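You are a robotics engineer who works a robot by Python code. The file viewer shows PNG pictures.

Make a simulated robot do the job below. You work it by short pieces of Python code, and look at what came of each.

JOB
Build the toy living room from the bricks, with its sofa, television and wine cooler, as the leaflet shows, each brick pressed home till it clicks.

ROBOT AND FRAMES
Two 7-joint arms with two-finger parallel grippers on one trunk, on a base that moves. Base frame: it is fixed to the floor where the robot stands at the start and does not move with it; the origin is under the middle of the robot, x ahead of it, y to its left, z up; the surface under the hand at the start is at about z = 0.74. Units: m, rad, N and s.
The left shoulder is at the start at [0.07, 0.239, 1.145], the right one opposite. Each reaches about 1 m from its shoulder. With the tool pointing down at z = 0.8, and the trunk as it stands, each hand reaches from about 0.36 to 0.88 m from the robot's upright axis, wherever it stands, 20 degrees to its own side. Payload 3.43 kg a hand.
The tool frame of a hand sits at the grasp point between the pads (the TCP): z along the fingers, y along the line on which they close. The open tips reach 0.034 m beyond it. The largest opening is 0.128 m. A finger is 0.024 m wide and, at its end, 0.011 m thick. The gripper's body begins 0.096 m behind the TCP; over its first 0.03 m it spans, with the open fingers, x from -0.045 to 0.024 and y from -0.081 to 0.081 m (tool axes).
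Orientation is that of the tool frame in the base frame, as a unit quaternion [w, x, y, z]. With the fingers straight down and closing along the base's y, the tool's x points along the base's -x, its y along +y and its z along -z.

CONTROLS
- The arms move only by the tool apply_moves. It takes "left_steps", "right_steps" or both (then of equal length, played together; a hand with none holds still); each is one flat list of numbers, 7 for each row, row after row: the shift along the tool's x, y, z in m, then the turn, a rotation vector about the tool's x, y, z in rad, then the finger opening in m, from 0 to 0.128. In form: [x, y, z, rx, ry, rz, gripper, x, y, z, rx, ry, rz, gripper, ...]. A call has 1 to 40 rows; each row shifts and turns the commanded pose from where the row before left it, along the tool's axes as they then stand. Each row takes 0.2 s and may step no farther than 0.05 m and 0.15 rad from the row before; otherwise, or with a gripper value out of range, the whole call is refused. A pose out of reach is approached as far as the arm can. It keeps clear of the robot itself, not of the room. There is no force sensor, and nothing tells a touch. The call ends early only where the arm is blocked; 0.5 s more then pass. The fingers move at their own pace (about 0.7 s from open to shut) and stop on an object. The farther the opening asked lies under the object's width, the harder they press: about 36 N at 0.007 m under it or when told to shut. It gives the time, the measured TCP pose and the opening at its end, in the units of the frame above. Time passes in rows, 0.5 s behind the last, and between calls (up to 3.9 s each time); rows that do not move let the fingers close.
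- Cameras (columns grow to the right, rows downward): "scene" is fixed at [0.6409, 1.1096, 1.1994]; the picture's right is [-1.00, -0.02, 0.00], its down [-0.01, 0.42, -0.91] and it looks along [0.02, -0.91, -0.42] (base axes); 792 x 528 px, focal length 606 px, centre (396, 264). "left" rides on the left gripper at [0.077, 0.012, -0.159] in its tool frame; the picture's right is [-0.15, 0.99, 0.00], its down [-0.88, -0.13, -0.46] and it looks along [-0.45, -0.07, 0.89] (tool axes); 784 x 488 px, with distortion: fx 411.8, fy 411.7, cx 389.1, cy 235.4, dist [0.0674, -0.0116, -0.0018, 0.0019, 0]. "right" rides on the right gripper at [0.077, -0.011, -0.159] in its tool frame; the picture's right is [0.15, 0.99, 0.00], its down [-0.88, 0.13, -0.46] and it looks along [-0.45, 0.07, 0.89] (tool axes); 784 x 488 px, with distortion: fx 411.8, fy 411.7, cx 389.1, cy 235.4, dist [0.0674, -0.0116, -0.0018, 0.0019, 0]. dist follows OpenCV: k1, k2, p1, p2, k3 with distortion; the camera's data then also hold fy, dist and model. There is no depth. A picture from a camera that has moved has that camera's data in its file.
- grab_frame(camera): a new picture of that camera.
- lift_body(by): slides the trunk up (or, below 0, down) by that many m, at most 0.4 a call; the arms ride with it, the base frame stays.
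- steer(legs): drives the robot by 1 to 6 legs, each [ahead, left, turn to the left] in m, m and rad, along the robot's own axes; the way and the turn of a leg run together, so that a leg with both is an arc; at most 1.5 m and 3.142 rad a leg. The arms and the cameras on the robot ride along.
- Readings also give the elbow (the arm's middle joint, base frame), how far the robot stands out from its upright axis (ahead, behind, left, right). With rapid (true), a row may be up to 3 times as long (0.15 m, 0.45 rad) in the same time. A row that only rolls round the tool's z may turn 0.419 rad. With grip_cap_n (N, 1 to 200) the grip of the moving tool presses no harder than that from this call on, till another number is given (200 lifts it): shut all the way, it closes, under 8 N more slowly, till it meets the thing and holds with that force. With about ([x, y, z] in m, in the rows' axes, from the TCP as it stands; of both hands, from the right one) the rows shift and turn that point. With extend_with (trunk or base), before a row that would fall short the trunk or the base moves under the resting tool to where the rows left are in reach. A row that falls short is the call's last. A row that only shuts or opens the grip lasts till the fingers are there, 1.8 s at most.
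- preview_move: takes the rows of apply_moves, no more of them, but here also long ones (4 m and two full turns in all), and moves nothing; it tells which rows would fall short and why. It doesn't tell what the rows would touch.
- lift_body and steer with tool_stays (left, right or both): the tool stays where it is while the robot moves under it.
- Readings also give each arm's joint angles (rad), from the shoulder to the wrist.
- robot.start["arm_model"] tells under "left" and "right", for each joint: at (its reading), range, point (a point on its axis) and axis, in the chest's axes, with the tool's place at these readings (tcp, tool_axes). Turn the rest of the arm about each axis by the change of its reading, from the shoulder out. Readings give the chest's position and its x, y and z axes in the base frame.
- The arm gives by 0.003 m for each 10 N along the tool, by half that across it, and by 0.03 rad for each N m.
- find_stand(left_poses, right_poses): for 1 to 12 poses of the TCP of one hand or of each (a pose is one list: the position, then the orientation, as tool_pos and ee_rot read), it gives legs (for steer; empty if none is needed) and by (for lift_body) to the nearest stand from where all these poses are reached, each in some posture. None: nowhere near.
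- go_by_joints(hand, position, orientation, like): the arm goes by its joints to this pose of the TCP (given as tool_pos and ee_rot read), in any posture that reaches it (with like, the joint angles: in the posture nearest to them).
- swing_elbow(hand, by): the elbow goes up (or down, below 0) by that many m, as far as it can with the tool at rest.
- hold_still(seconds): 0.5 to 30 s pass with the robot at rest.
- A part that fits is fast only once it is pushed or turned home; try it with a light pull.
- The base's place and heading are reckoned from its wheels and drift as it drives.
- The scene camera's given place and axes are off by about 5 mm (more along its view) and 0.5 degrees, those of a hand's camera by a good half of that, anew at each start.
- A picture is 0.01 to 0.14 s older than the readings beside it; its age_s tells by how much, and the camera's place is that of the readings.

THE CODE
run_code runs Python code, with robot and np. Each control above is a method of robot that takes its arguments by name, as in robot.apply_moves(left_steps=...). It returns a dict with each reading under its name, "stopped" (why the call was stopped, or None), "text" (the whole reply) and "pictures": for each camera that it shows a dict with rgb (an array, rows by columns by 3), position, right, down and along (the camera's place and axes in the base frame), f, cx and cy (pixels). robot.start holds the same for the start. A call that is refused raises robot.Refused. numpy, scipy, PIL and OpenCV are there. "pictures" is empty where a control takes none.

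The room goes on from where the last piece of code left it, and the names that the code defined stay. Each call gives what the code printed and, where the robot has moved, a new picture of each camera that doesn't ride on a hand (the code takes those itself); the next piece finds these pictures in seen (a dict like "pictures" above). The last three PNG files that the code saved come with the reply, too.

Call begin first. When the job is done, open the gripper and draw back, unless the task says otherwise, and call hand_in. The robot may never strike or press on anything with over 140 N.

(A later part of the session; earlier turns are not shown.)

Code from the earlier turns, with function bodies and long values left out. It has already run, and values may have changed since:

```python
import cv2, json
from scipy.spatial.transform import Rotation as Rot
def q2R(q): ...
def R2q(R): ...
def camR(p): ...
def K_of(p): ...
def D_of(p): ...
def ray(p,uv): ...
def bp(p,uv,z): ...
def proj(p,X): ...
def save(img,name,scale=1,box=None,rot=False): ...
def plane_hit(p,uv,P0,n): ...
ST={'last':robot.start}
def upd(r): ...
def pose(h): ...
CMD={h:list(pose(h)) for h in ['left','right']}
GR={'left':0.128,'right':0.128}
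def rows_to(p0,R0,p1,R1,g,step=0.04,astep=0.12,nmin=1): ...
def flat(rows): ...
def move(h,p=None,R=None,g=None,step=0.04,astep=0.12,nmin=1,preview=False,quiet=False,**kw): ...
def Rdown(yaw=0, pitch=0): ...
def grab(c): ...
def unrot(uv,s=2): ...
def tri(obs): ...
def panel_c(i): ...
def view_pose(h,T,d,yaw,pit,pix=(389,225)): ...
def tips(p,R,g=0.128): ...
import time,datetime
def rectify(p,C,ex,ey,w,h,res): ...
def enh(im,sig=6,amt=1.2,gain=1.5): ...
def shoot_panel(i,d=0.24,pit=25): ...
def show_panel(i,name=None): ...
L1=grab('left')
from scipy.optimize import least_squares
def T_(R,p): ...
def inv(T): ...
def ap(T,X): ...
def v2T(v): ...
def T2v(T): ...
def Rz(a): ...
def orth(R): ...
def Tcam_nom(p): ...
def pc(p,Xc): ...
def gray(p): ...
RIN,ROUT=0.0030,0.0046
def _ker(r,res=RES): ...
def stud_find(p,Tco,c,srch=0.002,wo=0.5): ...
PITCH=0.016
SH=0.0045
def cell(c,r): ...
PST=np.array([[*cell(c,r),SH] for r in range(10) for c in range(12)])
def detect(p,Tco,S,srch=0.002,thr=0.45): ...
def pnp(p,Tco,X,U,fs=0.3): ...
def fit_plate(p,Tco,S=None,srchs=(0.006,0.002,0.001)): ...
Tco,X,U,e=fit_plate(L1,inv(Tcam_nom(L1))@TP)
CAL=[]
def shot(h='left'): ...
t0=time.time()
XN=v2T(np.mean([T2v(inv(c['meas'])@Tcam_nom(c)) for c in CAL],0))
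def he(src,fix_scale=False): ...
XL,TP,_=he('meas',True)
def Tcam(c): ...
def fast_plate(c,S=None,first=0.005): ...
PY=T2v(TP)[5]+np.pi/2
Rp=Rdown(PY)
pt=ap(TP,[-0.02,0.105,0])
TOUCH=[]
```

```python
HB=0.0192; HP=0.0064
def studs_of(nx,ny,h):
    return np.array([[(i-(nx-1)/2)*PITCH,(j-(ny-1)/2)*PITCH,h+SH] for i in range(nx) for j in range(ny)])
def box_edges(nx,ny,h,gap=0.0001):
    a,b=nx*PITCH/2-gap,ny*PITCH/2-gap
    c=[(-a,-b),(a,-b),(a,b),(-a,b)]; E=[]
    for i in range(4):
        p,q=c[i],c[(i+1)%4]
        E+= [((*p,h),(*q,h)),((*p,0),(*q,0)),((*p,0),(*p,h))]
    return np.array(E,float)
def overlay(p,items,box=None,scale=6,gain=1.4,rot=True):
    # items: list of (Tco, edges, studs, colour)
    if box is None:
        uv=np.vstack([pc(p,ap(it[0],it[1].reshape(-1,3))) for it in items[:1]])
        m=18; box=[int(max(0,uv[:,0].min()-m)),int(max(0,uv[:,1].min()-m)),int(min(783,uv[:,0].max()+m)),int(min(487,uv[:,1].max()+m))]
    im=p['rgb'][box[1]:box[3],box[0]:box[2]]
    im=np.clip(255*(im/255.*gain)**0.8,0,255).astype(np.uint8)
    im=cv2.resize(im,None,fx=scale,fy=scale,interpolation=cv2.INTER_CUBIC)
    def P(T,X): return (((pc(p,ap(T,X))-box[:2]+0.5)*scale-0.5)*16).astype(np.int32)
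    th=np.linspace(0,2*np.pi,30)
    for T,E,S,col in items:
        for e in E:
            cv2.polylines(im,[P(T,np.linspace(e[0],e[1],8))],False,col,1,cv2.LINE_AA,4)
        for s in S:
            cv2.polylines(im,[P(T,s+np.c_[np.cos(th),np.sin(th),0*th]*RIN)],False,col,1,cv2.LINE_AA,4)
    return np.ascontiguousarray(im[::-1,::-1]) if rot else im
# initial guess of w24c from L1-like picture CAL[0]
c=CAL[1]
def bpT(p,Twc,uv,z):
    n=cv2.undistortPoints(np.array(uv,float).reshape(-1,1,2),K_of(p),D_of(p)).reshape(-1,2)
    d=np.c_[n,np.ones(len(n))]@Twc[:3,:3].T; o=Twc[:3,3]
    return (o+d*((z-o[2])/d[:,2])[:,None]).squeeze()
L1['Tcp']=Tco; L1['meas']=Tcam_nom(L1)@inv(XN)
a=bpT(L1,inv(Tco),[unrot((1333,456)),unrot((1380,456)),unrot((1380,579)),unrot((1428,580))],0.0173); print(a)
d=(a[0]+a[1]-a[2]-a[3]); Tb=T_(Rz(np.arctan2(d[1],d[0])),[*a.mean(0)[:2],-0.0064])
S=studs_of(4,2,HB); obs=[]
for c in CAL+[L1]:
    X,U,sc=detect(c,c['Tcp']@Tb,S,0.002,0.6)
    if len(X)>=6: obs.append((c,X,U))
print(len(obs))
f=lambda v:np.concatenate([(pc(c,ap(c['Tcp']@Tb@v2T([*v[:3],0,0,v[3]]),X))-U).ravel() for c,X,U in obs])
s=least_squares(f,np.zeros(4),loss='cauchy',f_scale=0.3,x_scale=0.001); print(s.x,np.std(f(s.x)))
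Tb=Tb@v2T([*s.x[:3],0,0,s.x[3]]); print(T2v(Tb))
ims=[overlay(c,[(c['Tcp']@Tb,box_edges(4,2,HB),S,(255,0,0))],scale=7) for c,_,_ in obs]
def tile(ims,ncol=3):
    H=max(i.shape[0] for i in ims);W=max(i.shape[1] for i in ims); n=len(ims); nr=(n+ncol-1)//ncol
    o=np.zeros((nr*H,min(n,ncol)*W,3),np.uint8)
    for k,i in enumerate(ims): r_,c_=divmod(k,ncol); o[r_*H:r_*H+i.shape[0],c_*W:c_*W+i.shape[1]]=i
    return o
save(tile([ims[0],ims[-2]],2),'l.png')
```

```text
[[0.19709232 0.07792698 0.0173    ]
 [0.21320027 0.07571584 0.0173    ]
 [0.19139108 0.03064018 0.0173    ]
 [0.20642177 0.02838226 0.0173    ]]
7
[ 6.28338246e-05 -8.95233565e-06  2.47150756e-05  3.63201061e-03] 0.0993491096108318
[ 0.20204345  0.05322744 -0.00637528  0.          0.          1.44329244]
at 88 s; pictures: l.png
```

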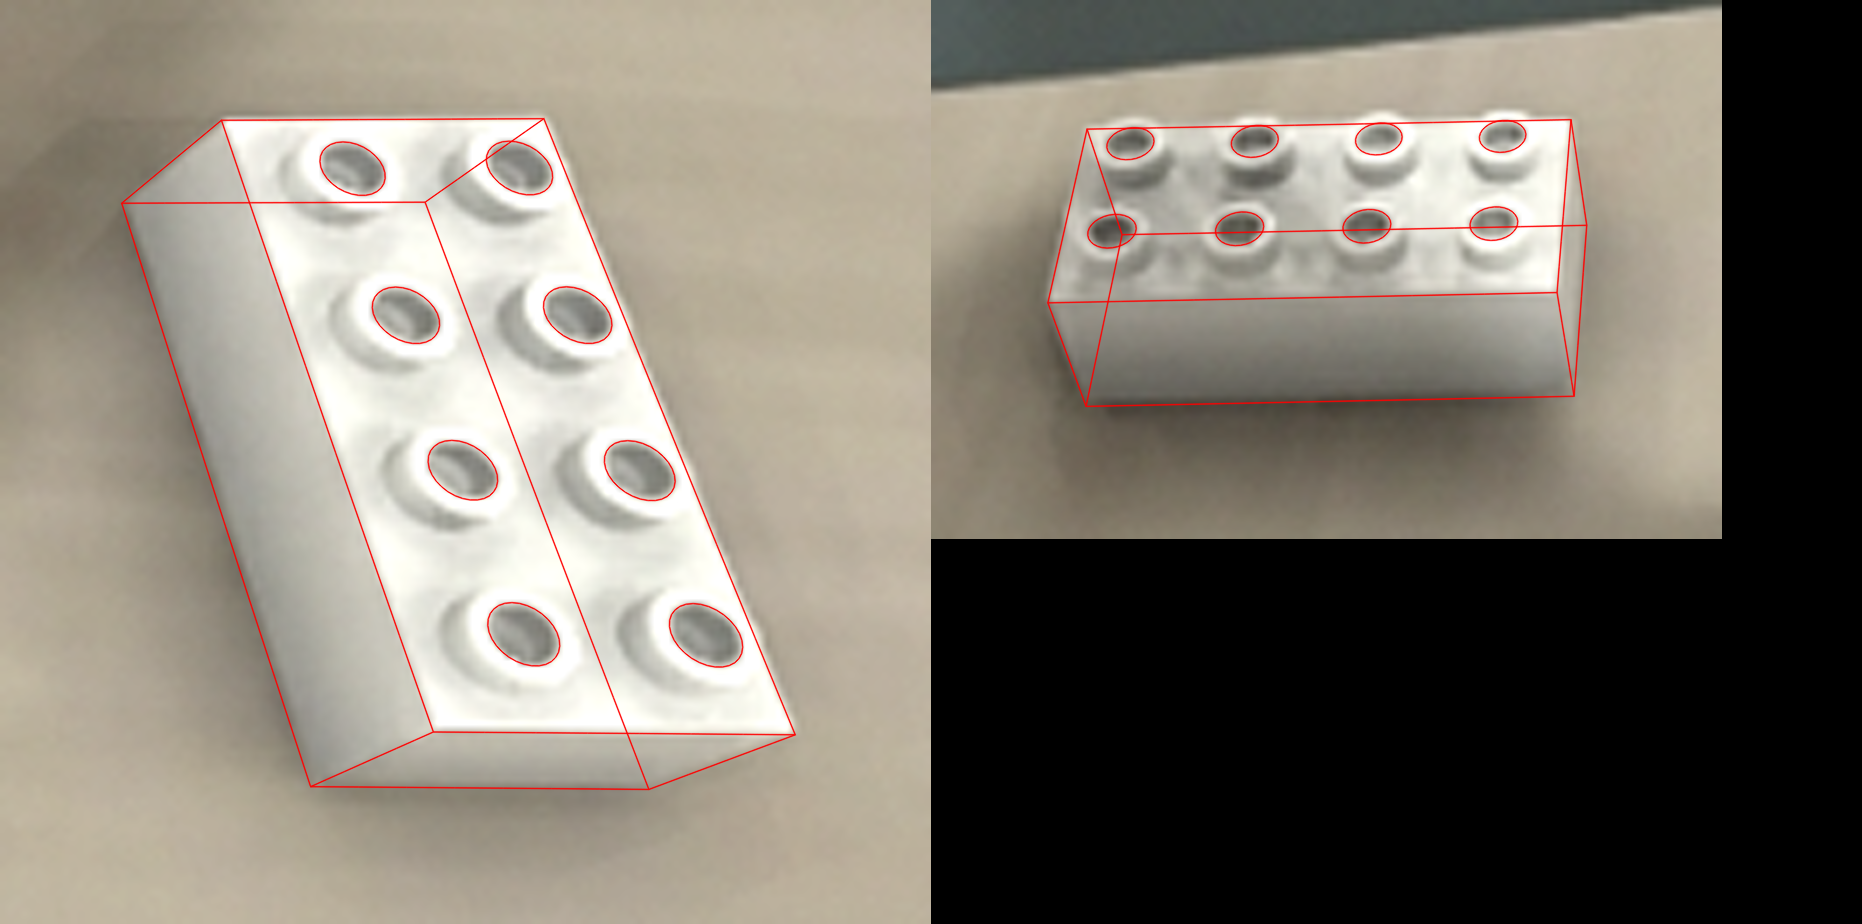

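```python
ZT=0.7405; TIP=0.0334
KIND={'24':(4,2,HB),'p24':(4,2,HP),'14':(4,1,HB),'22':(2,2,HB),'12':(2,1,HB),'11':(1,1,HB),'tile':(4,2,HP),'slope':(2,2,HB)}
def studs(kind):
    if kind=='tile': return np.zeros((0,3))
    if kind=='slope': return np.array([[-0.008,-0.008,HB+SH],[0.008,-0.008,HB+SH]])
    return studs_of(*KIND[kind])
def edges(kind):
    if kind=='slope':
        a=0.0159; lo=0.0034
        prof=[(-a,0),(a,0),(a,lo),(0,HB),(-a,HB)]; E=[]
        for i in range(5):
            p,q=prof[i],prof[(i+1)%5]
            E+=[((-a,*p),(-a,*q)),((a,*p),(a,*q)),((-a,*p),(a,*p))]
        return np.array(E)
    if kind=='11':
        th=np.linspace(0,2*np.pi,17); P=np.c_[np.cos(th),np.sin(th)]*0.0079
        return np.array([((*P[i],z),(*P[i+1],z)) for i in range(16) for z in (0,HB)])
    return box_edges(*KIND[kind])
def score_map(p,Tcw,c,half,res=0.00025):
    n=int(half/res); y,x=np.mgrid[-n:n+1,-n:n+1]*res
    uv=pc(p,ap(Tcw,np.stack([x+c[0],y+c[1],np.full_like(x,c[2])],-1)))
    P=cv2.remap(gray(p),uv[...,0].astype(np.float32),uv[...,1].astype(np.float32),cv2.INTER_CUBIC,borderMode=cv2.BORDER_REPLICATE)
    P=cv2.GaussianBlur(P,(0,0),0.8)
    gx=cv2.Sobel(P,cv2.CV_32F,1,0)/8/(res*1000); gy=cv2.Sobel(P,cv2.CV_32F,0,1)/8/(res*1000)
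    mg=np.sqrt(gx**2+gy**2+0.08**2); gx/=mg; gy/=mg
    f=lambda K: cv2.filter2D(gx,-1,K[0])+cv2.filter2D(gy,-1,K[1])
    return f(_ker(RIN,res))-0.5*f(_ker(ROUT,res)),n,res
def search(p,Twc,kind,xy,half=0.03,yaws=None):
    S=studs(kind); M,n,res=score_map(p,inv(Twc),[xy[0],xy[1],ZT+S[0,2]],half+0.035)
    M=cv2.GaussianBlur(M,(0,0),1.2); k=int(half/res); best=(-9,)
    if yaws is None: yaws=np.radians(np.arange(-90,90,2.)) if kind!='slope' else np.radians(np.arange(-180,180,2.))
    for a in yaws:
        o=np.round((S@Rz(a).T)[:,:2]/res).astype(int)
        A=sum(M[n-k+dy:n+k+1+dy,n-k+dx:n+k+1+dx] for dx,dy in o)/len(S)
        i,j=np.unravel_index(A.argmax(),A.shape)
        if A[i,j]>best[0]: best=(A[i,j],a,(j-k)*res,(i-k)*res)
    return T_(Rz(best[1]),[xy[0]+best[2],xy[1]+best[3],ZT]),best[0]
def refine(p,Tco,kind,sig=(1,1,0.0003,0.002,0.002,1),srch=0.0015,thr=0.35,S=None):
    S=studs(kind) if S is None else S
    T0=Tco.copy(); v=np.zeros(6); sig=np.array(sig,float)
    for it in range(2):
        X,U,sc=detect(p,T0@v2T(v),S,srch if it==0 else 0.0008,thr)
        if len(X)==0: return T0,0,np.array([9.]),sc
        f=lambda v:np.r_[(pc(p,ap(T0@v2T(v),X))-U).ravel()/0.12,v/sig]
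        v=least_squares(f,v,loss='soft_l1',f_scale=2,x_scale=[.001]*3+[.01]*3).x
    e=np.linalg.norm(pc(p,ap(T0@v2T(v),X))-U,axis=1)
    return T0@v2T(v),len(X),e,sc
def yaw_of(T): return np.arctan2(T[1,0],T[0,0])
def wrap(a,per=2*np.pi): return (a+per/2)%per-per/2
def settle(s=0.5): upd(robot.hold_still(seconds=s))
Tw=TP@Tb; print(T2v(Tw))
move('left',[0.66,0.5,0.84],g=0.056)
move('left',[*Tw[:2,3],0.83],Rdown(yaw_of(Tw)))
c=shot(); t0=time.time()
Tw2,s=search(c,Tcam(c),'24',Tw[:2,3]); print(T2v(Tw2),s,time.time()-t0)
Tcb,n,e,sc=refine(c,inv(Tcam(c))@Tw2,'24',sig=(1,1,.001,.003,.003,1)); print(T2v(Tcam(c)@Tcb),n,e.round(2),sc.round(2))
save(c['rgb'],'l.png',1.5,rot=True)
```

```text
[ 7.16454282e-01  3.04350739e-01  7.40617531e-01 -7.08660207e-04
  4.32659416e-04  2.37064554e-01]
left at [0.6589 0.5024 0.8401] err mm [-1.1  2.4  0.1] rot err [ 0.0007 -0.0039  0.0035] w 0.056 t 89.2
left at [0.7147 0.3045 0.8299] err mm [-1.8  0.1 -0.1] rot err [ 0.004   0.0005 -0.0005] w 0.056 t 91.1
[0.71720428 0.30485074 0.7405     0.         0.         0.2443461 ] 1.2153745 0.1887986660003662
[ 7.17347846e-01  3.04954479e-01  7.40241029e-01 -5.37180752e-05
  7.85653107e-04  2.38649340e-01] 8 [0.06 0.03 0.03 0.03 0.01 0.14 0.03 0.11] [1.   0.98 1.   1.02 1.03 1.   0.94 0.84]
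at 91 s; pictures: scene, l.png
```

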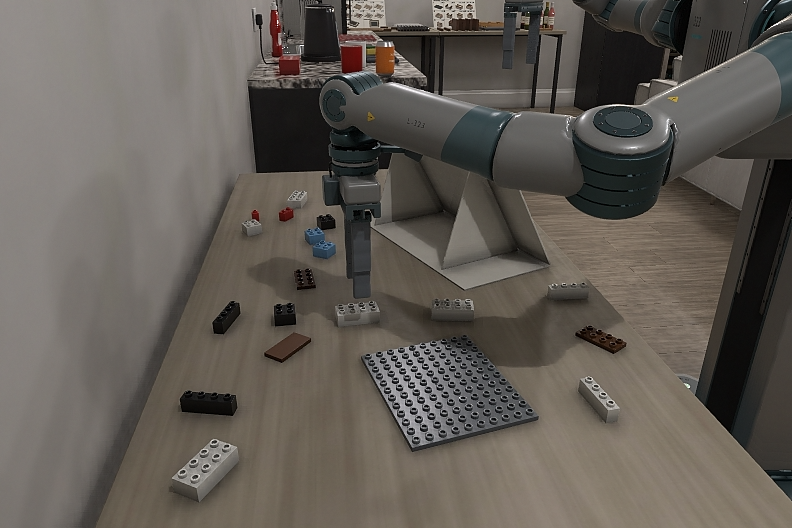

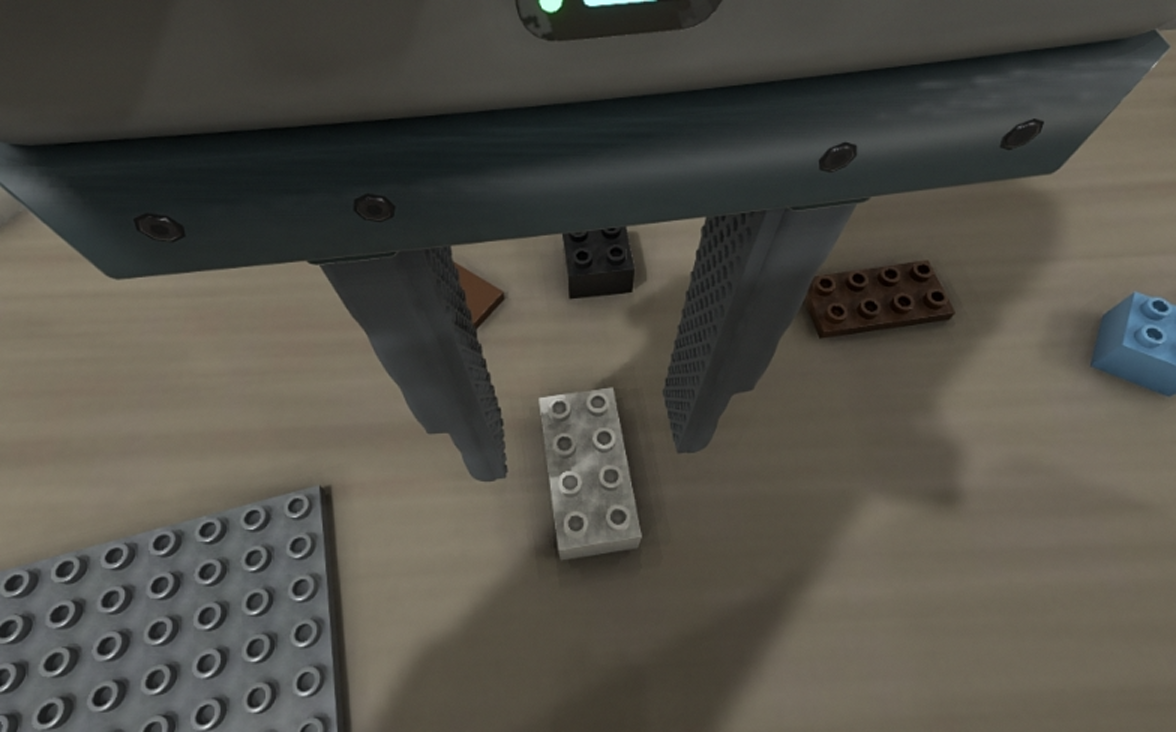

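```python
def Tcmd(h='left'): return T_(CMD[h][1],CMD[h][0])
def goT(T,h='left',**kw): return move(h,T[:3,3],orth(T[:3,:3]),**kw)
def up(dz,**kw): return move('left',CMD['left'][0]+[0,0,dz],**kw)
def grip(g,n=1,**kw):
    GR['left']=g
    r=upd(robot.apply_moves(left_steps=[0,0,0,0,0,0,g]*n,**kw)); 
    if r['stopped']: print('STOPPED',r['stopped'])
    return r['left_gripper_width']
HELD={}
def look_loose(kind,Tw):
    c=shot(); Tw=Tw.copy()
    Tw2,s=search(c,Tcam(c),kind,Tw[:2,3],0.006,yaw_of(Tw)+np.radians(np.arange(-6,6.1,1.5)))
    Tcb,n,e,sc=refine(c,inv(Tcam(c))@Tw2,kind,sig=(1,1,.0005,.002,.002,1 if kind!='11' else 1e-4))
    return c,Tcb,n,e
def pick(kind,Tw,gyaw=0.0,off=(0,0),tiph=0.0065,hov=0.03,lift=0.05,look=None):
    look=look or look_loose
    Tbt=lambda h: T_(Rdown(gyaw),[off[0],off[1],h+TIP])
    for h in (hov,tiph+0.004,tiph):
        c,Tcb,n,e=look(kind,Tw); Tw=Tcam(c)@Tcb
        now=inv(XL@Tcb); print(' tool in brick',(now[:3,3]*1000-[0,0,TIP*1000]).round(1),'yaw',round(wrap(yaw_of(now)-np.pi-gyaw),4),n,e.max().round(2))
        if n<max(1,len(studs(kind))//2) and kind!='tile': raise Exception('lost brick')
        goT(Tcmd()@XL@Tcb@Tbt(h),step=0.015,quiet=True); settle()
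    c,Tcb,n,e=look(kind,Tw); now=inv(XL@Tcb); print(' tool in brick',(now[:3,3]*1000-[0,0,TIP*1000]).round(1),n)
    w=grip(0.0); settle(); print(' width',w,ST['last']['left_gripper_width'])
    HELD.clear(); HELD.update(kind=kind,pre=XL@Tcb,gyaw=gyaw)
    now[:3,:3]=Rdown(gyaw); 
    Ttb=inv(now); Ttb[1,3]=0; HELD['Ttb']=Ttb
    HELD['c0']=shot()
    up(lift,step=0.015,quiet=True); HELD['c1']=shot()
def fit_held(c,sig=(0.002,0.001,0.0004,0.01,0.01,0.01),Ttb=None,srch=0.002):
    kind=HELD['kind']; Ttb=HELD['Ttb'] if Ttb is None else Ttb
    sig=np.array(sig,float)
    if abs(np.sin(HELD['gyaw']))>0.7: sig=sig[[1,0,2,4,3,5]]
    Tcb,n,e,sc=refine(c,inv(XL)@Ttb,kind,sig=sig,srch=srch)
    return Tcb,n,e,sc
def rep(T,g=0.0):
    R=T[:3,:3]@Rdown(g); return (T[:3,3]*1000).round(2),(Rot.from_matrix(R).as_rotvec()*1000).round(1)
pick('24',Tw2)
ims=[]
for k in ('c0','c1'):
    Tcb,n,e,sc=fit_held(HELD[k]); print(rep(XL@Tcb),n,e.round(2),sc.round(2))
    ims.append(overlay(HELD[k],[(Tcb,edges('24'),studs('24'),(255,0,0))],scale=5))
save(tile(ims),'l.png')
```

```text
tool in brick [-2.7  0.2 56.2] yaw -0.0021 8 0.14
 tool in brick [ 0.3  1.1 30.3] yaw -0.0052 8 0.19
 tool in brick [-0.2 -0.4  9.5] yaw 0.0044 8 0.12
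 tool in brick [ 0.8 -0.   6.7] 8
 width 0.0303 0.0303
(array([ 6.300e-01, -3.000e-02,  4.012e+01]), array([-6.9, -0.5,  4.5])) 8 [0.13 0.04 0.2  0.15 0.15 0.1  0.08 0.08] [0.99 1.01 0.94 0.91 0.91 0.95 0.92 0.84]
(array([ 0.56, -0.14, 40.21]), array([-3. , -1.1,  5.1])) 8 [0.13 0.11 0.2  0.26 0.37 0.08 0.09 0.09] [0.97 0.96 0.93 0.88 0.88 0.99 0.93 0.86]
at 98 s; pictures: scene, l.png
```

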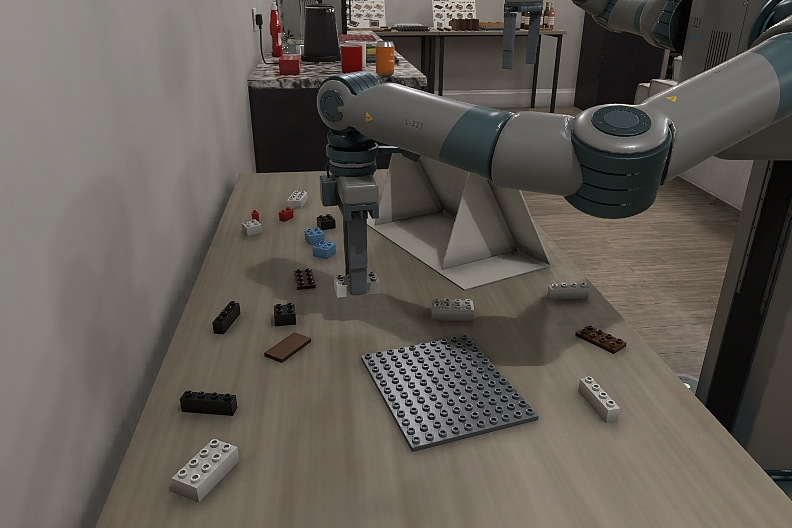

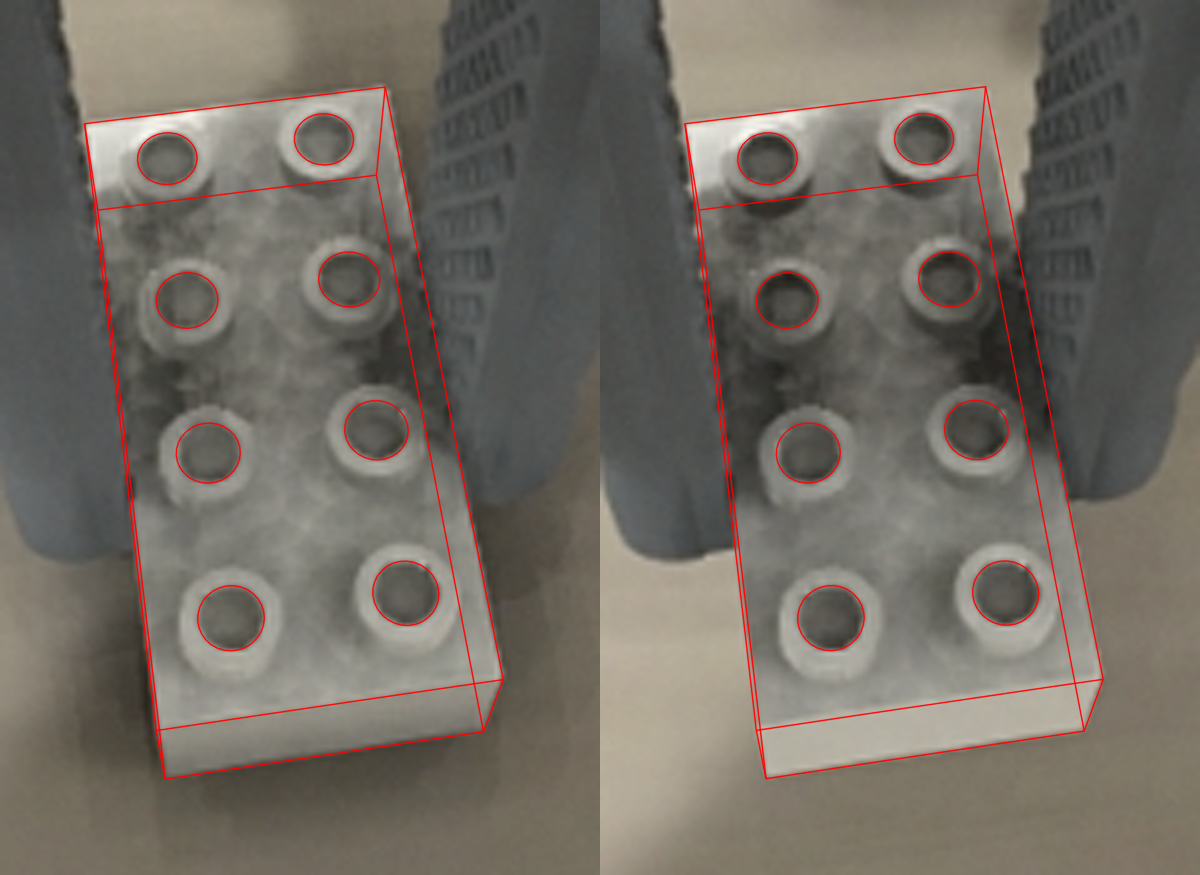

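```python
XL=T_(Rz(-0.005),[0,0,0])@XL
HELD['Ttb']=XL@fit_held(HELD['c1'])[0]; print(rep(HELD['Ttb']))
PLACED=[]   # (name,kind,T_plate_brick)
def seg_hit(o,P,T,lo,hi):
    Ti=inv(T); o=ap(Ti,o); d=ap(Ti,P)-o
    with np.errstate(divide='ignore',invalid='ignore'):
        t1=(np.array(lo)-o)/d; t2=(np.array(hi)-o)/d
    tn=np.minimum(t1,t2).max(-1); tf=np.maximum(t1,t2).min(-1)
    return (tn<tf)&(tn<0.997)&(tf>0)
def boxes_cam(w,Tcp=None,held=None):
    B=[]; Tct=inv(XL)
    for s in (1,-1):
        for z0,z1,th in ((0.005,0.034,0.012),(-0.1,0.008,0.02)):
            ys=sorted([s*w/2,s*(w/2+th)]); B.append((Tct,[-0.013,ys[0],z0],[0.013,ys[1],z1]))
    B.append((Tct,[-0.045,-0.082,-0.12],[0.025,0.082,-0.088]))
    def bb(T,kind):
        nx,ny,h=KIND[kind]; B.append((T,[-nx*0.008,-ny*0.008,0],[nx*0.008,ny*0.008,h]))
        if kind not in('tile','slope'): B.append((T,[-nx*0.008+.003,-ny*0.008+.003,0],[nx*0.008-.003,ny*0.008-.003,h+SH-0.0002]))
    if held is not None: bb(held,HELD['kind'])
    if Tcp is not None:
        for nm,k,T in PLACED: bb(Tcp@T,k)
    return B
_th=np.linspace(0,2*np.pi,8,endpoint=False); RING=np.c_[np.cos(_th),np.sin(_th),0*_th]*0.0046
def visible(Tco,S,B):
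    if len(S)==0: return S
    P=ap(Tco,S[:,None,:]+RING); h=np.zeros(P.shape[:2],bool)
    for T,lo,hi in B: h|=seg_hit(np.zeros(3),P,T,lo,hi)
    return S[~h.any(1)]
def world_studs():
    S=np.vstack([PST]+[ap(T,studs(k)) for nm,k,T in PLACED])
    keep=np.ones(len(S),bool)
    for nm,k,T in PLACED:
        nx,ny,h=KIND[k]; L=ap(inv(T),S); keep&=~((abs(L[:,0])<nx*0.008)&(abs(L[:,1])<ny*0.008)&(L[:,2]<h))
    return S[keep]
def see_plate(c,held=None,first=0.005,T0=None,S=None):
    global TP
    w=ST['last']['left_gripper_width'] if 'w' not in c else c['w']
    T0=inv(Tcam(c))@TP if T0 is None else T0
    S=visible(T0,world_studs() if S is None else S,boxes_cam(w,T0,held))
    uv=pc(c,ap(T0,S)); S=S[(uv[:,0]>10)&(uv[:,0]<774)&(uv[:,1]>10)&(uv[:,1]<478)]
    T1=T0
    if first:
        X,U,sc=detect(c,T0,S[::max(1,len(S)//14)],first,0.5); T1,e=pnp(c,T0,X,U,0.7)
    X,U,sc=detect(c,T1,S,0.001,0.5); T1,e=pnp(c,T1,X,U,0.25)
    c['Tcp']=T1;c['X']=X;c['U']=U;c['e']=e
    return T1,len(X),float(np.percentile(e,80).round(2))
_shot=shot
def shot(h='left'):
    p=_shot(h); p['w']=ST['last'][h+'_gripper_width']; return p
def target(c0,c1,r0,r1,z,yaw=0.0):
    return T_(Rz(yaw),[*cell((c0+c1)/2,(r0+r1)/2),z])
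def observe(Tg,show=True,fit=True,sig=(0.001,0.0005,0.0004,0.005,0.004,0.006)):
    c=shot()
    Tcb=inv(XL)@HELD['Ttb']; n=0; e=np.zeros(1)
    if fit and HELD['kind']!='tile': Tcb,n,e,sc=fit_held(c,sig=sig)
    Tcp,m,e2=see_plate(c,Tcb); c['Tcb']=Tcb
    E=inv(Tg)@inv(Tcp)@Tcb; v=T2v(E)*1000
    if show: print(' brick-target mm',v[:3].round(2),'mrad',v[3:].round(1),'| studs',n,e.max().round(2),'plate',m,e2,'| in tool',((XL@Tcb)[:3,3]*1000).round(2),'cmdz',round(CMD['left'][0][2],4))
    ST['c']=c
    return c,E
def correct(c,Tg,h,rot=True,**kw):
    Tpb=inv(c['Tcp'])@c['Tcb']; want=Tg@T_(np.eye(3),[0,0,h]); Ttb=XL@c['Tcb']
    if not rot: want[:3,:3]=Tpb[:3,:3]
    goT(Tcmd()@Ttb@inv(Tpb)@want@inv(Ttb),quiet=True,**kw); settle()
def servo(Tg,h,tol=0.00025,rtol=0.005,n=5):
    for i in range(n):
        c,E=observe(Tg); v=T2v(E)
        if np.hypot(v[0],v[1])<tol and abs(v[2]-h)<0.0007 and np.abs(v[3:]).max()<rtol: return c,E
        correct(c,Tg,h,rot=np.abs(v[3:]).max()>0.003,step=0.012)
    return observe(Tg)
def above(Tg,h,**kw):
    goT(TP@Tg@T_(np.eye(3),[0,0,h])@inv(HELD['Ttb']),**kw)
def show_place(c,Tg,name='l.png',kind=None,scale=5):
    k=kind or HELD['kind']
    items=[(c['Tcp']@Tg,edges(k),[],(0,255,0))]
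    if 'Tcb' in c: items.append((c['Tcb'],edges(k),studs(k),(255,0,0)))
    items.append((c['Tcp'],np.zeros((0,2,3)),c['X'],(0,128,255)))
    uv=pc(c,ap(c['Tcp']@Tg,np.array([0,0,0.01]))).astype(int)
    box=[max(0,uv[0]-110),max(0,uv[1]-105),uv[0]+110,uv[1]+95]
    save(overlay(c,items,box,scale),name)
TG=target(3,6,0,1,0)
above(TG,0.05,astep=0.14)
TP=T_(Rz(0.005),[0,0,0])@T_(TP[:3,:3],[0,0,0]); TP[:3,3]=[0.5947,0.4741,0.7469]
c,E=observe(TG); correct(c,TG,0.015,step=0.012)
c,E=servo(TG,0.007)
show_place(c,TG)
```

```text
(array([ 0.56, -0.14, 40.21]), array([-2.9, -1.1,  0.2]))
left at [0.6478 0.512  0.8374] err mm [-1.5  0.5  0.3] rot err [ 0.0047 -0.0012  0.0023] w 0.0303 t 101.1
 brick-target mm [-0.68 -0.14 49.95] mrad [ 2.8  2.3 -2. ] | studs 8 0.16 plate 70 0.09 | in tool [ 0.53 -0.24 40.22] cmdz 0.8371
 brick-target mm [-0.28 -0.1  14.96] mrad [-2.1 -2.8 -2.4] | studs 8 0.16 plate 65 0.08 | in tool [ 0.53 -0.24 40.21] cmdz 0.8021
 brick-target mm [ 0.98 -0.62  7.36] mrad [-1.7 -2.8 -2.4] | studs 8 0.15 plate 64 0.09 | in tool [ 0.54 -0.22 40.19] cmdz 0.7942
 brick-target mm [-0.36  0.31  6.67] mrad [-1.9 -2.8 -2.4] | studs 8 0.15 plate 64 0.1 | in tool [ 0.53 -0.22 40.2 ] cmdz 0.7938
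 brick-target mm [-0.37  0.33  6.72] mrad [-1.9 -2.8 -2.4] | studs 8 0.13 plate 64 0.1 | in tool [ 0.54 -0.23 40.2 ] cmdz 0.7941
 brick-target mm [ 0.7  -0.17  7.83] mrad [-2.  -2.7 -2.5] | studs 8 0.15 plate 64 0.09 | in tool [ 0.53 -0.23 40.2 ] cmdz 0.7944
 brick-target mm [-0.14  0.02  6.9 ] mrad [-1.7 -2.8 -2.6] | studs 8 0.13 plate 65 0.1 | in tool [ 0.53 -0.23 40.21] cmdz 0.7936
at 108 s; pictures: scene, l.png
```

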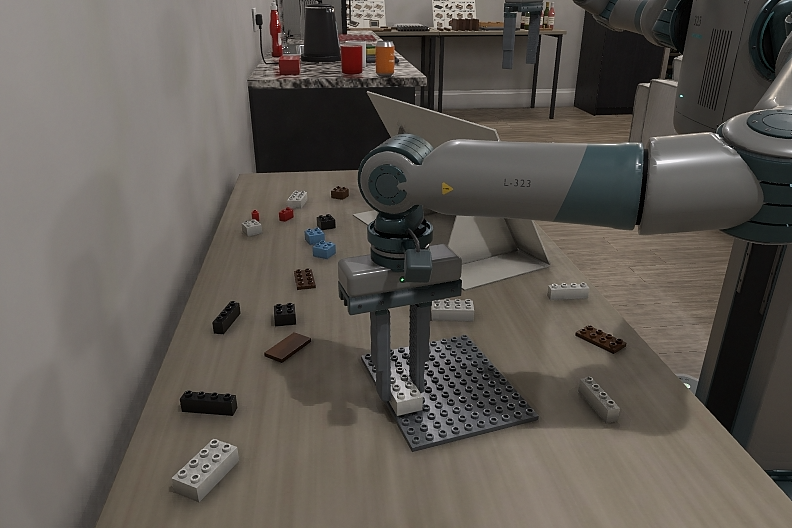

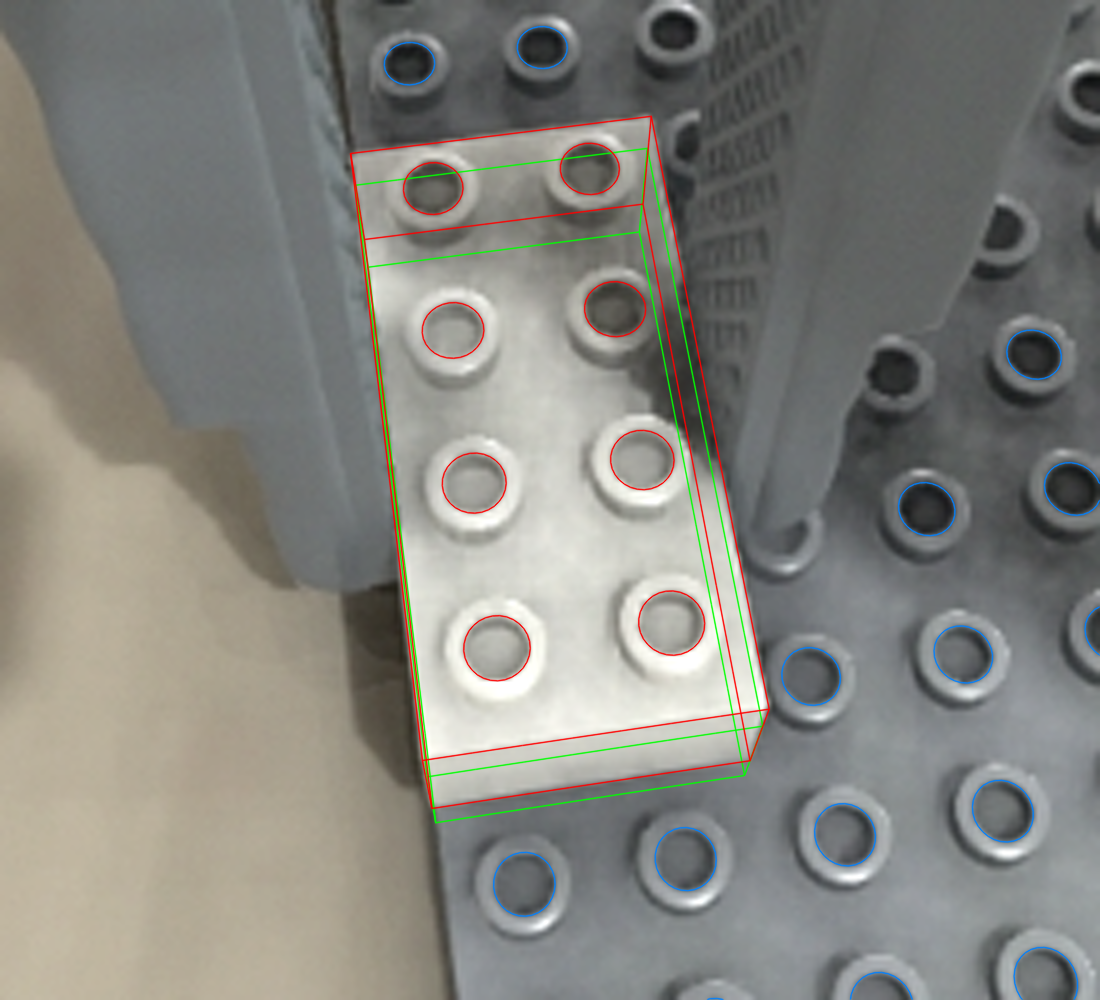

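```python
for i in range(6):
    up(-0.002,quiet=True); settle(); c,E=observe(TG)
show_place(c,TG)
```

```text
brick-target mm [-0.04 -0.16  4.93] mrad [-1.8 -2.6 -2.6] | studs 8 0.16 plate 65 0.08 | in tool [ 0.54 -0.22 40.2 ] cmdz 0.7916
 brick-target mm [ 0.11 -0.01  3.59] mrad [-0.6 -2.2 -0.3] | studs 8 0.14 plate 65 0.09 | in tool [ 0.55 -0.21 40.2 ] cmdz 0.7896
 brick-target mm [ 0.13 -0.02  3.38] mrad [ 0.3 -2.4 -0.3] | studs 8 0.14 plate 65 0.09 | in tool [ 0.54 -0.22 40.2 ] cmdz 0.7876
 brick-target mm [ 0.13 -0.01  3.22] mrad [-0.5 -3.8 -0.4] | studs 8 0.16 plate 65 0.09 | in tool [ 0.54 -0.22 40.2 ] cmdz 0.7856
 brick-target mm [ 0.13 -0.    3.14] mrad [-0.3 -4.  -0.3] | studs 8 0.14 plate 65 0.09 | in tool [ 0.53 -0.22 40.22] cmdz 0.7836
 brick-target mm [0.12 0.01 3.  ] mrad [-0.1 -3.5 -0.1] | studs 8 0.16 plate 65 0.1 | in tool [ 0.54 -0.22 40.2 ] cmdz 0.7816
at 114 s; pictures: scene, l.png
```

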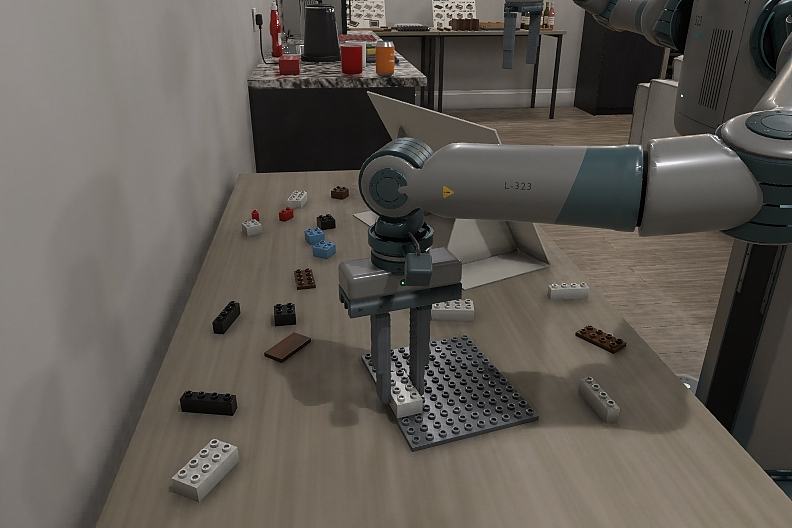

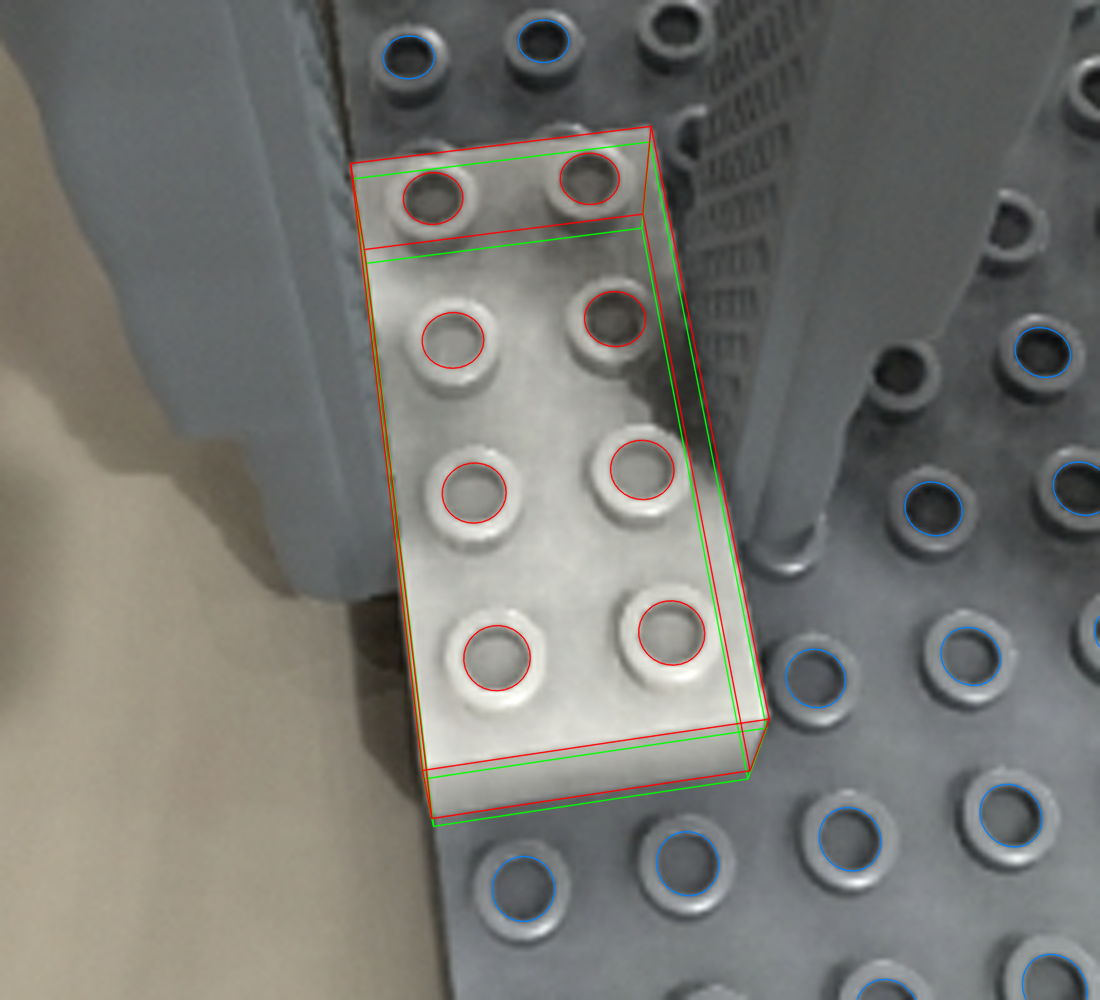

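```python
for i in range(6):
    up(-0.002,quiet=True); settle(); c,E=observe(TG)
    if E[2,3]<0.0006: break
show_place(c,TG)
```

```text
brick-target mm [0.13 0.01 2.8 ] mrad [ 0.1 -3.7  0.1] | studs 8 0.15 plate 65 0.09 | in tool [ 0.54 -0.22 40.19] cmdz 0.7796
 brick-target mm [ 0.12 -0.    0.04] mrad [-0.3 -3.9 -0.1] | studs 8 0.16 plate 65 0.1 | in tool [ 0.53 -0.23 40.18] cmdz 0.7776
at 116 s; pictures: scene, l.png
```

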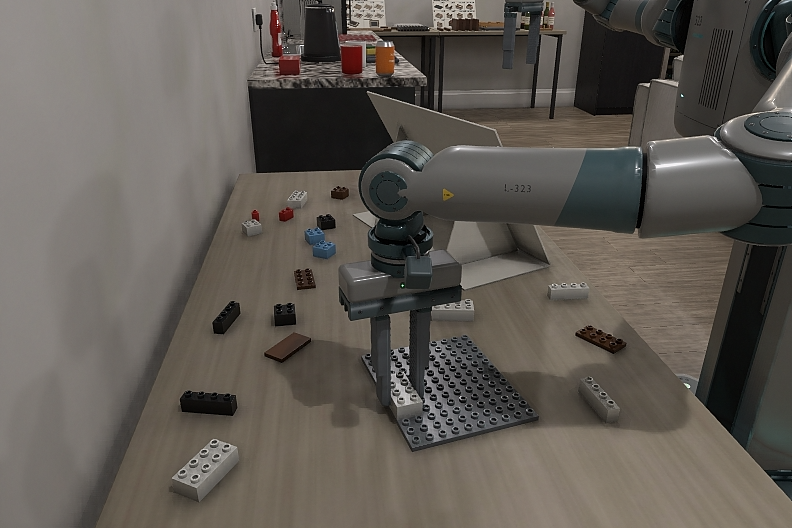

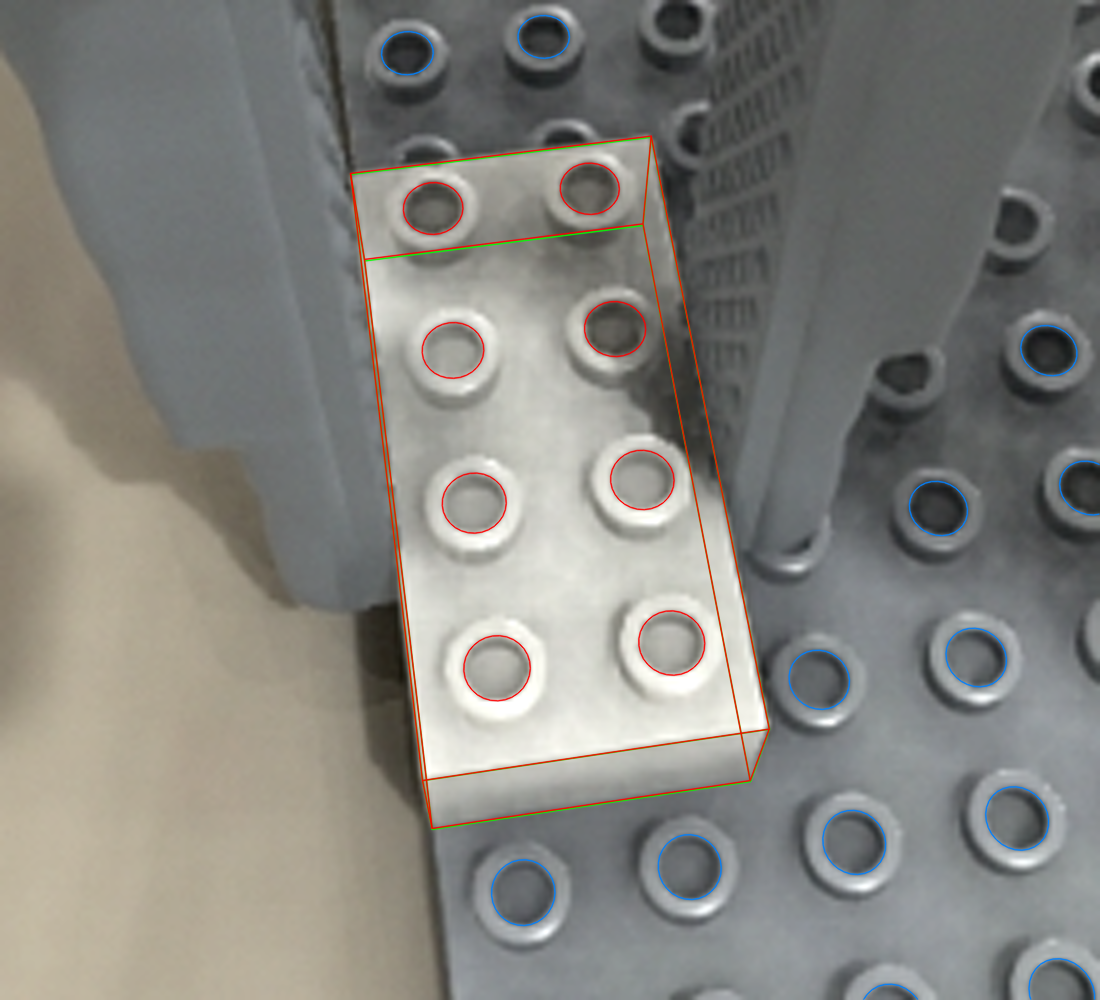

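```python
def check(c,kind,Tg):
    Tcp=c['Tcp']; B=boxes_cam(c['w'],Tcp); S=visible(Tcp@Tg,studs(kind),B[:5])
    Tcb,n,e,sc=refine(c,Tcp@Tg,kind,sig=(1e-5,1e-5,1,1e-4,1e-4,1e-4),S=S)
    z=T2v(inv(Tg)@inv(Tcp)@Tcb)[2]
    Tcb,n,e2,sc=refine(c,Tcp@Tg,kind,sig=(1,1,.002,.02,.02,.05),S=S)
    v=T2v(inv(Tg)@inv(Tcp)@Tcb)*1000
    print(' check: height if on grid %.2f mm (resid %.2f px, %d studs); free fit'%(z*1000,e.max(),n),v[:3].round(2),v[3:].round(1))
def release(name,Tg,zneutral,gopen,lift=0.035):
    global TP
    p=CMD['left'][0].copy(); p[2]=zneutral; move('left',p,step=0.004,quiet=True)
    grip(gopen); settle()
    up(lift,step=0.012,quiet=True); settle()
    PLACED.append((name,HELD['kind'],Tg))
    c=shot(); r=see_plate(c); print(' plate',r[1:],T2v(Tcam(c)@c['Tcp']).round(4))
    if HELD['kind']!='tile': check(c,HELD['kind'],Tg)
    show_place(c,Tg); ST['c']=c
release('cab1',TG,0.7862,0.044)
```

```text
plate (79, 0.1) [ 5.9450e-01  4.7380e-01  7.4680e-01 -3.0000e-04  1.0000e-04 -1.2031e+00]
 check: height if on grid 0.02 mm (resid 0.09 px, 8 studs); free fit [-0.19 -0.02  0.41] [-2.   2.2 -0.8]
at 119 s; pictures: scene, l.png
```

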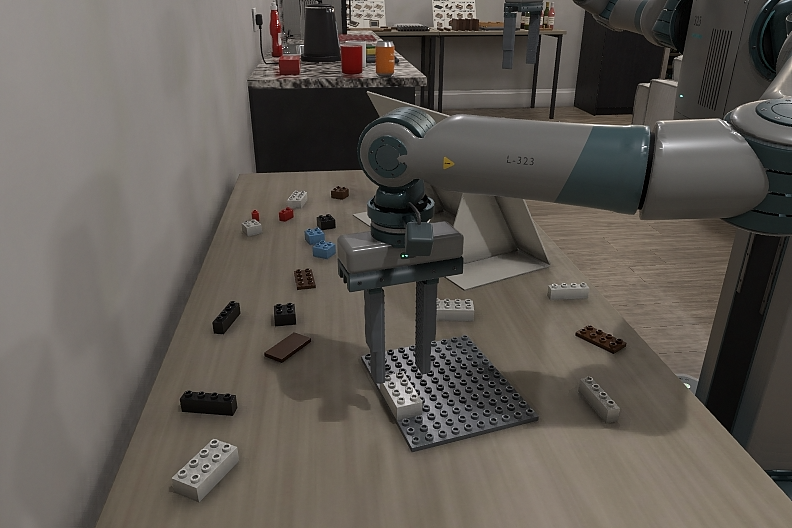

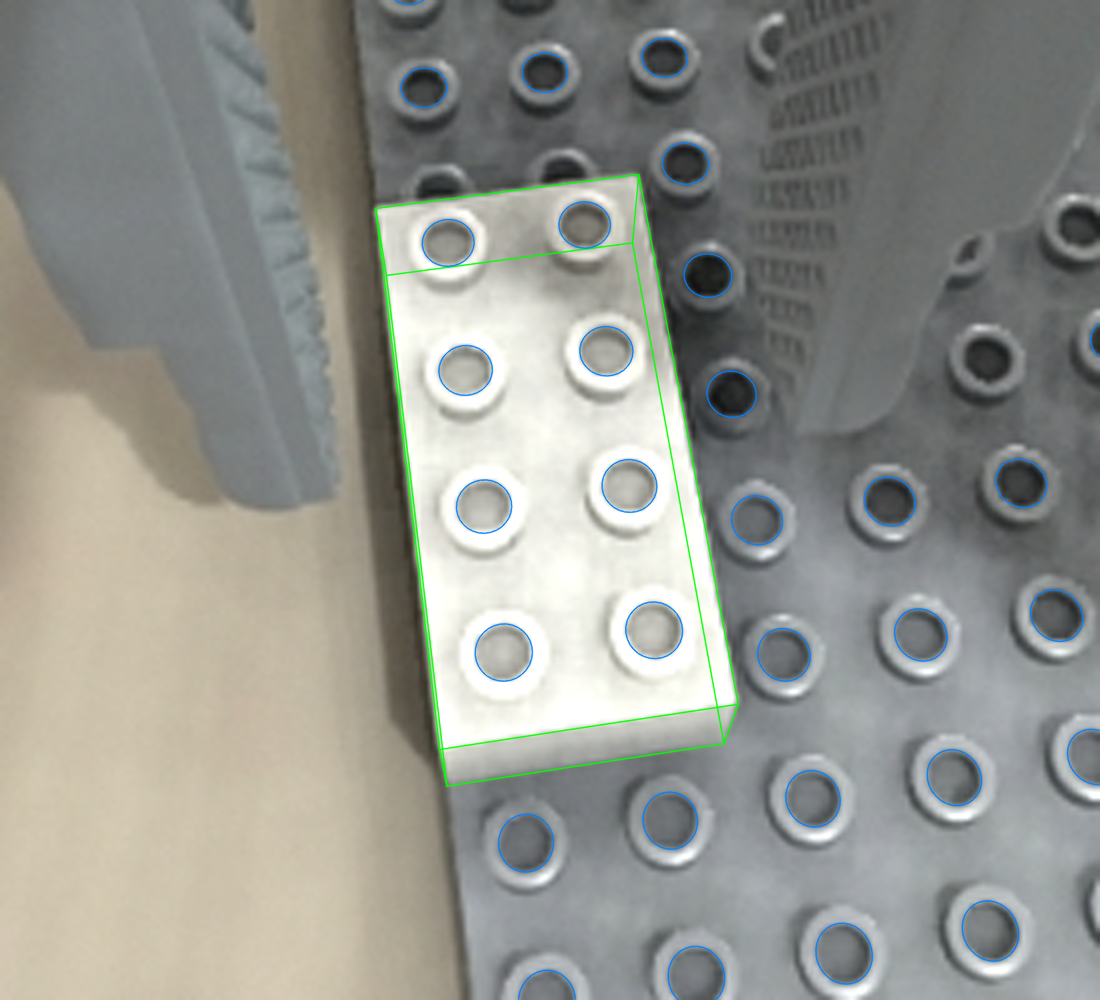

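```python
ZSAFE=0.90
def travel(xy,yaw,z,g=None,zs=None):
    zs=ZSAFE if zs is None else zs
    p=CMD['left'][0]
    if p[2]<zs-0.002: move('left',[p[0],p[1],zs],step=0.03,quiet=True)
    y0=yaw_of(Tcmd()@T_(np.diag([-1.,1,-1]),[0,0,0]))
    y0=ST.get('yaw',y0)+wrap(y0-ST.get('yaw',y0))
    p=CMD['left'][0].copy(); p1=np.array([xy[0],xy[1],max(zs,z)])
    n=int(np.ceil(abs(yaw-y0)/2.8+1e-6))
    for i in range(1,n+1):
        pi=p+(p1-p)*i/n; Ri=Rdown(y0+(yaw-y0)*i/n)
        tx=move('left',pi,Ri,g=g,astep=0.14,preview=True)
        if 'every row' not in tx: print(tx); raise Exception('reach')
        r=move('left',pi,Ri,g=g,astep=0.14,quiet=True)
        if r['stopped']: raise Exception('stopped')
    ST['yaw']=yaw
    if z<p1[2]: move('left',[xy[0],xy[1],z],step=0.03,quiet=True)
    settle(); print(' at',pose('left')[0],'elbow',ST['last']['left_elbow'],'q',ST['last']['left_joint angles'])
def find(kind,xy,yaw,half=0.025,yaws=None):
    c=shot(); Tw,s=search(c,Tcam(c),kind,xy,half,yaws)
    per={'22':np.pi/2,'slope':2*np.pi}.get(kind,np.pi)
    a=yaw+wrap(yaw_of(Tw)-yaw,per) if kind!='11' else yaw
    Tw[:3,:3]=Rz(a)
    Tcb,n,e,sc=refine(c,inv(Tcam(c))@Tw,kind,sig=(1,1,.001,.002,.002,1 if kind!='11' else 1e-4)); Tw=Tcam(c)@Tcb
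    print(' found',kind,T2v(Tw).round(4),'score',round(float(s),2),n,e.max().round(2))
    uv=pc(c,Tcb[:3,3]).astype(int)
    save(overlay(c,[(Tcb,edges(kind),studs(kind),(255,0,0))],[max(0,uv[0]-150),max(0,uv[1]-110),uv[0]+150,uv[1]+110],3),'f.png')
    return Tw
travel([0.573,0.30],0.0,0.84,g=0.056,zs=0.85)
Tw=find('24',[0.573,0.295],0.0)
```

```text
at [0.5729 0.2987 0.8396] elbow [0.3463, 0.5493, 1.0373] q [1.171, 0.881, -1.182, 1.892, 1.349, -1.717, 0.941]
 found 24 [ 5.728e-01  2.888e-01  7.405e-01 -0.000e+00  2.000e-04 -1.180e-02] score 1.23 8 0.12
at 124 s; pictures: scene, f.png
```

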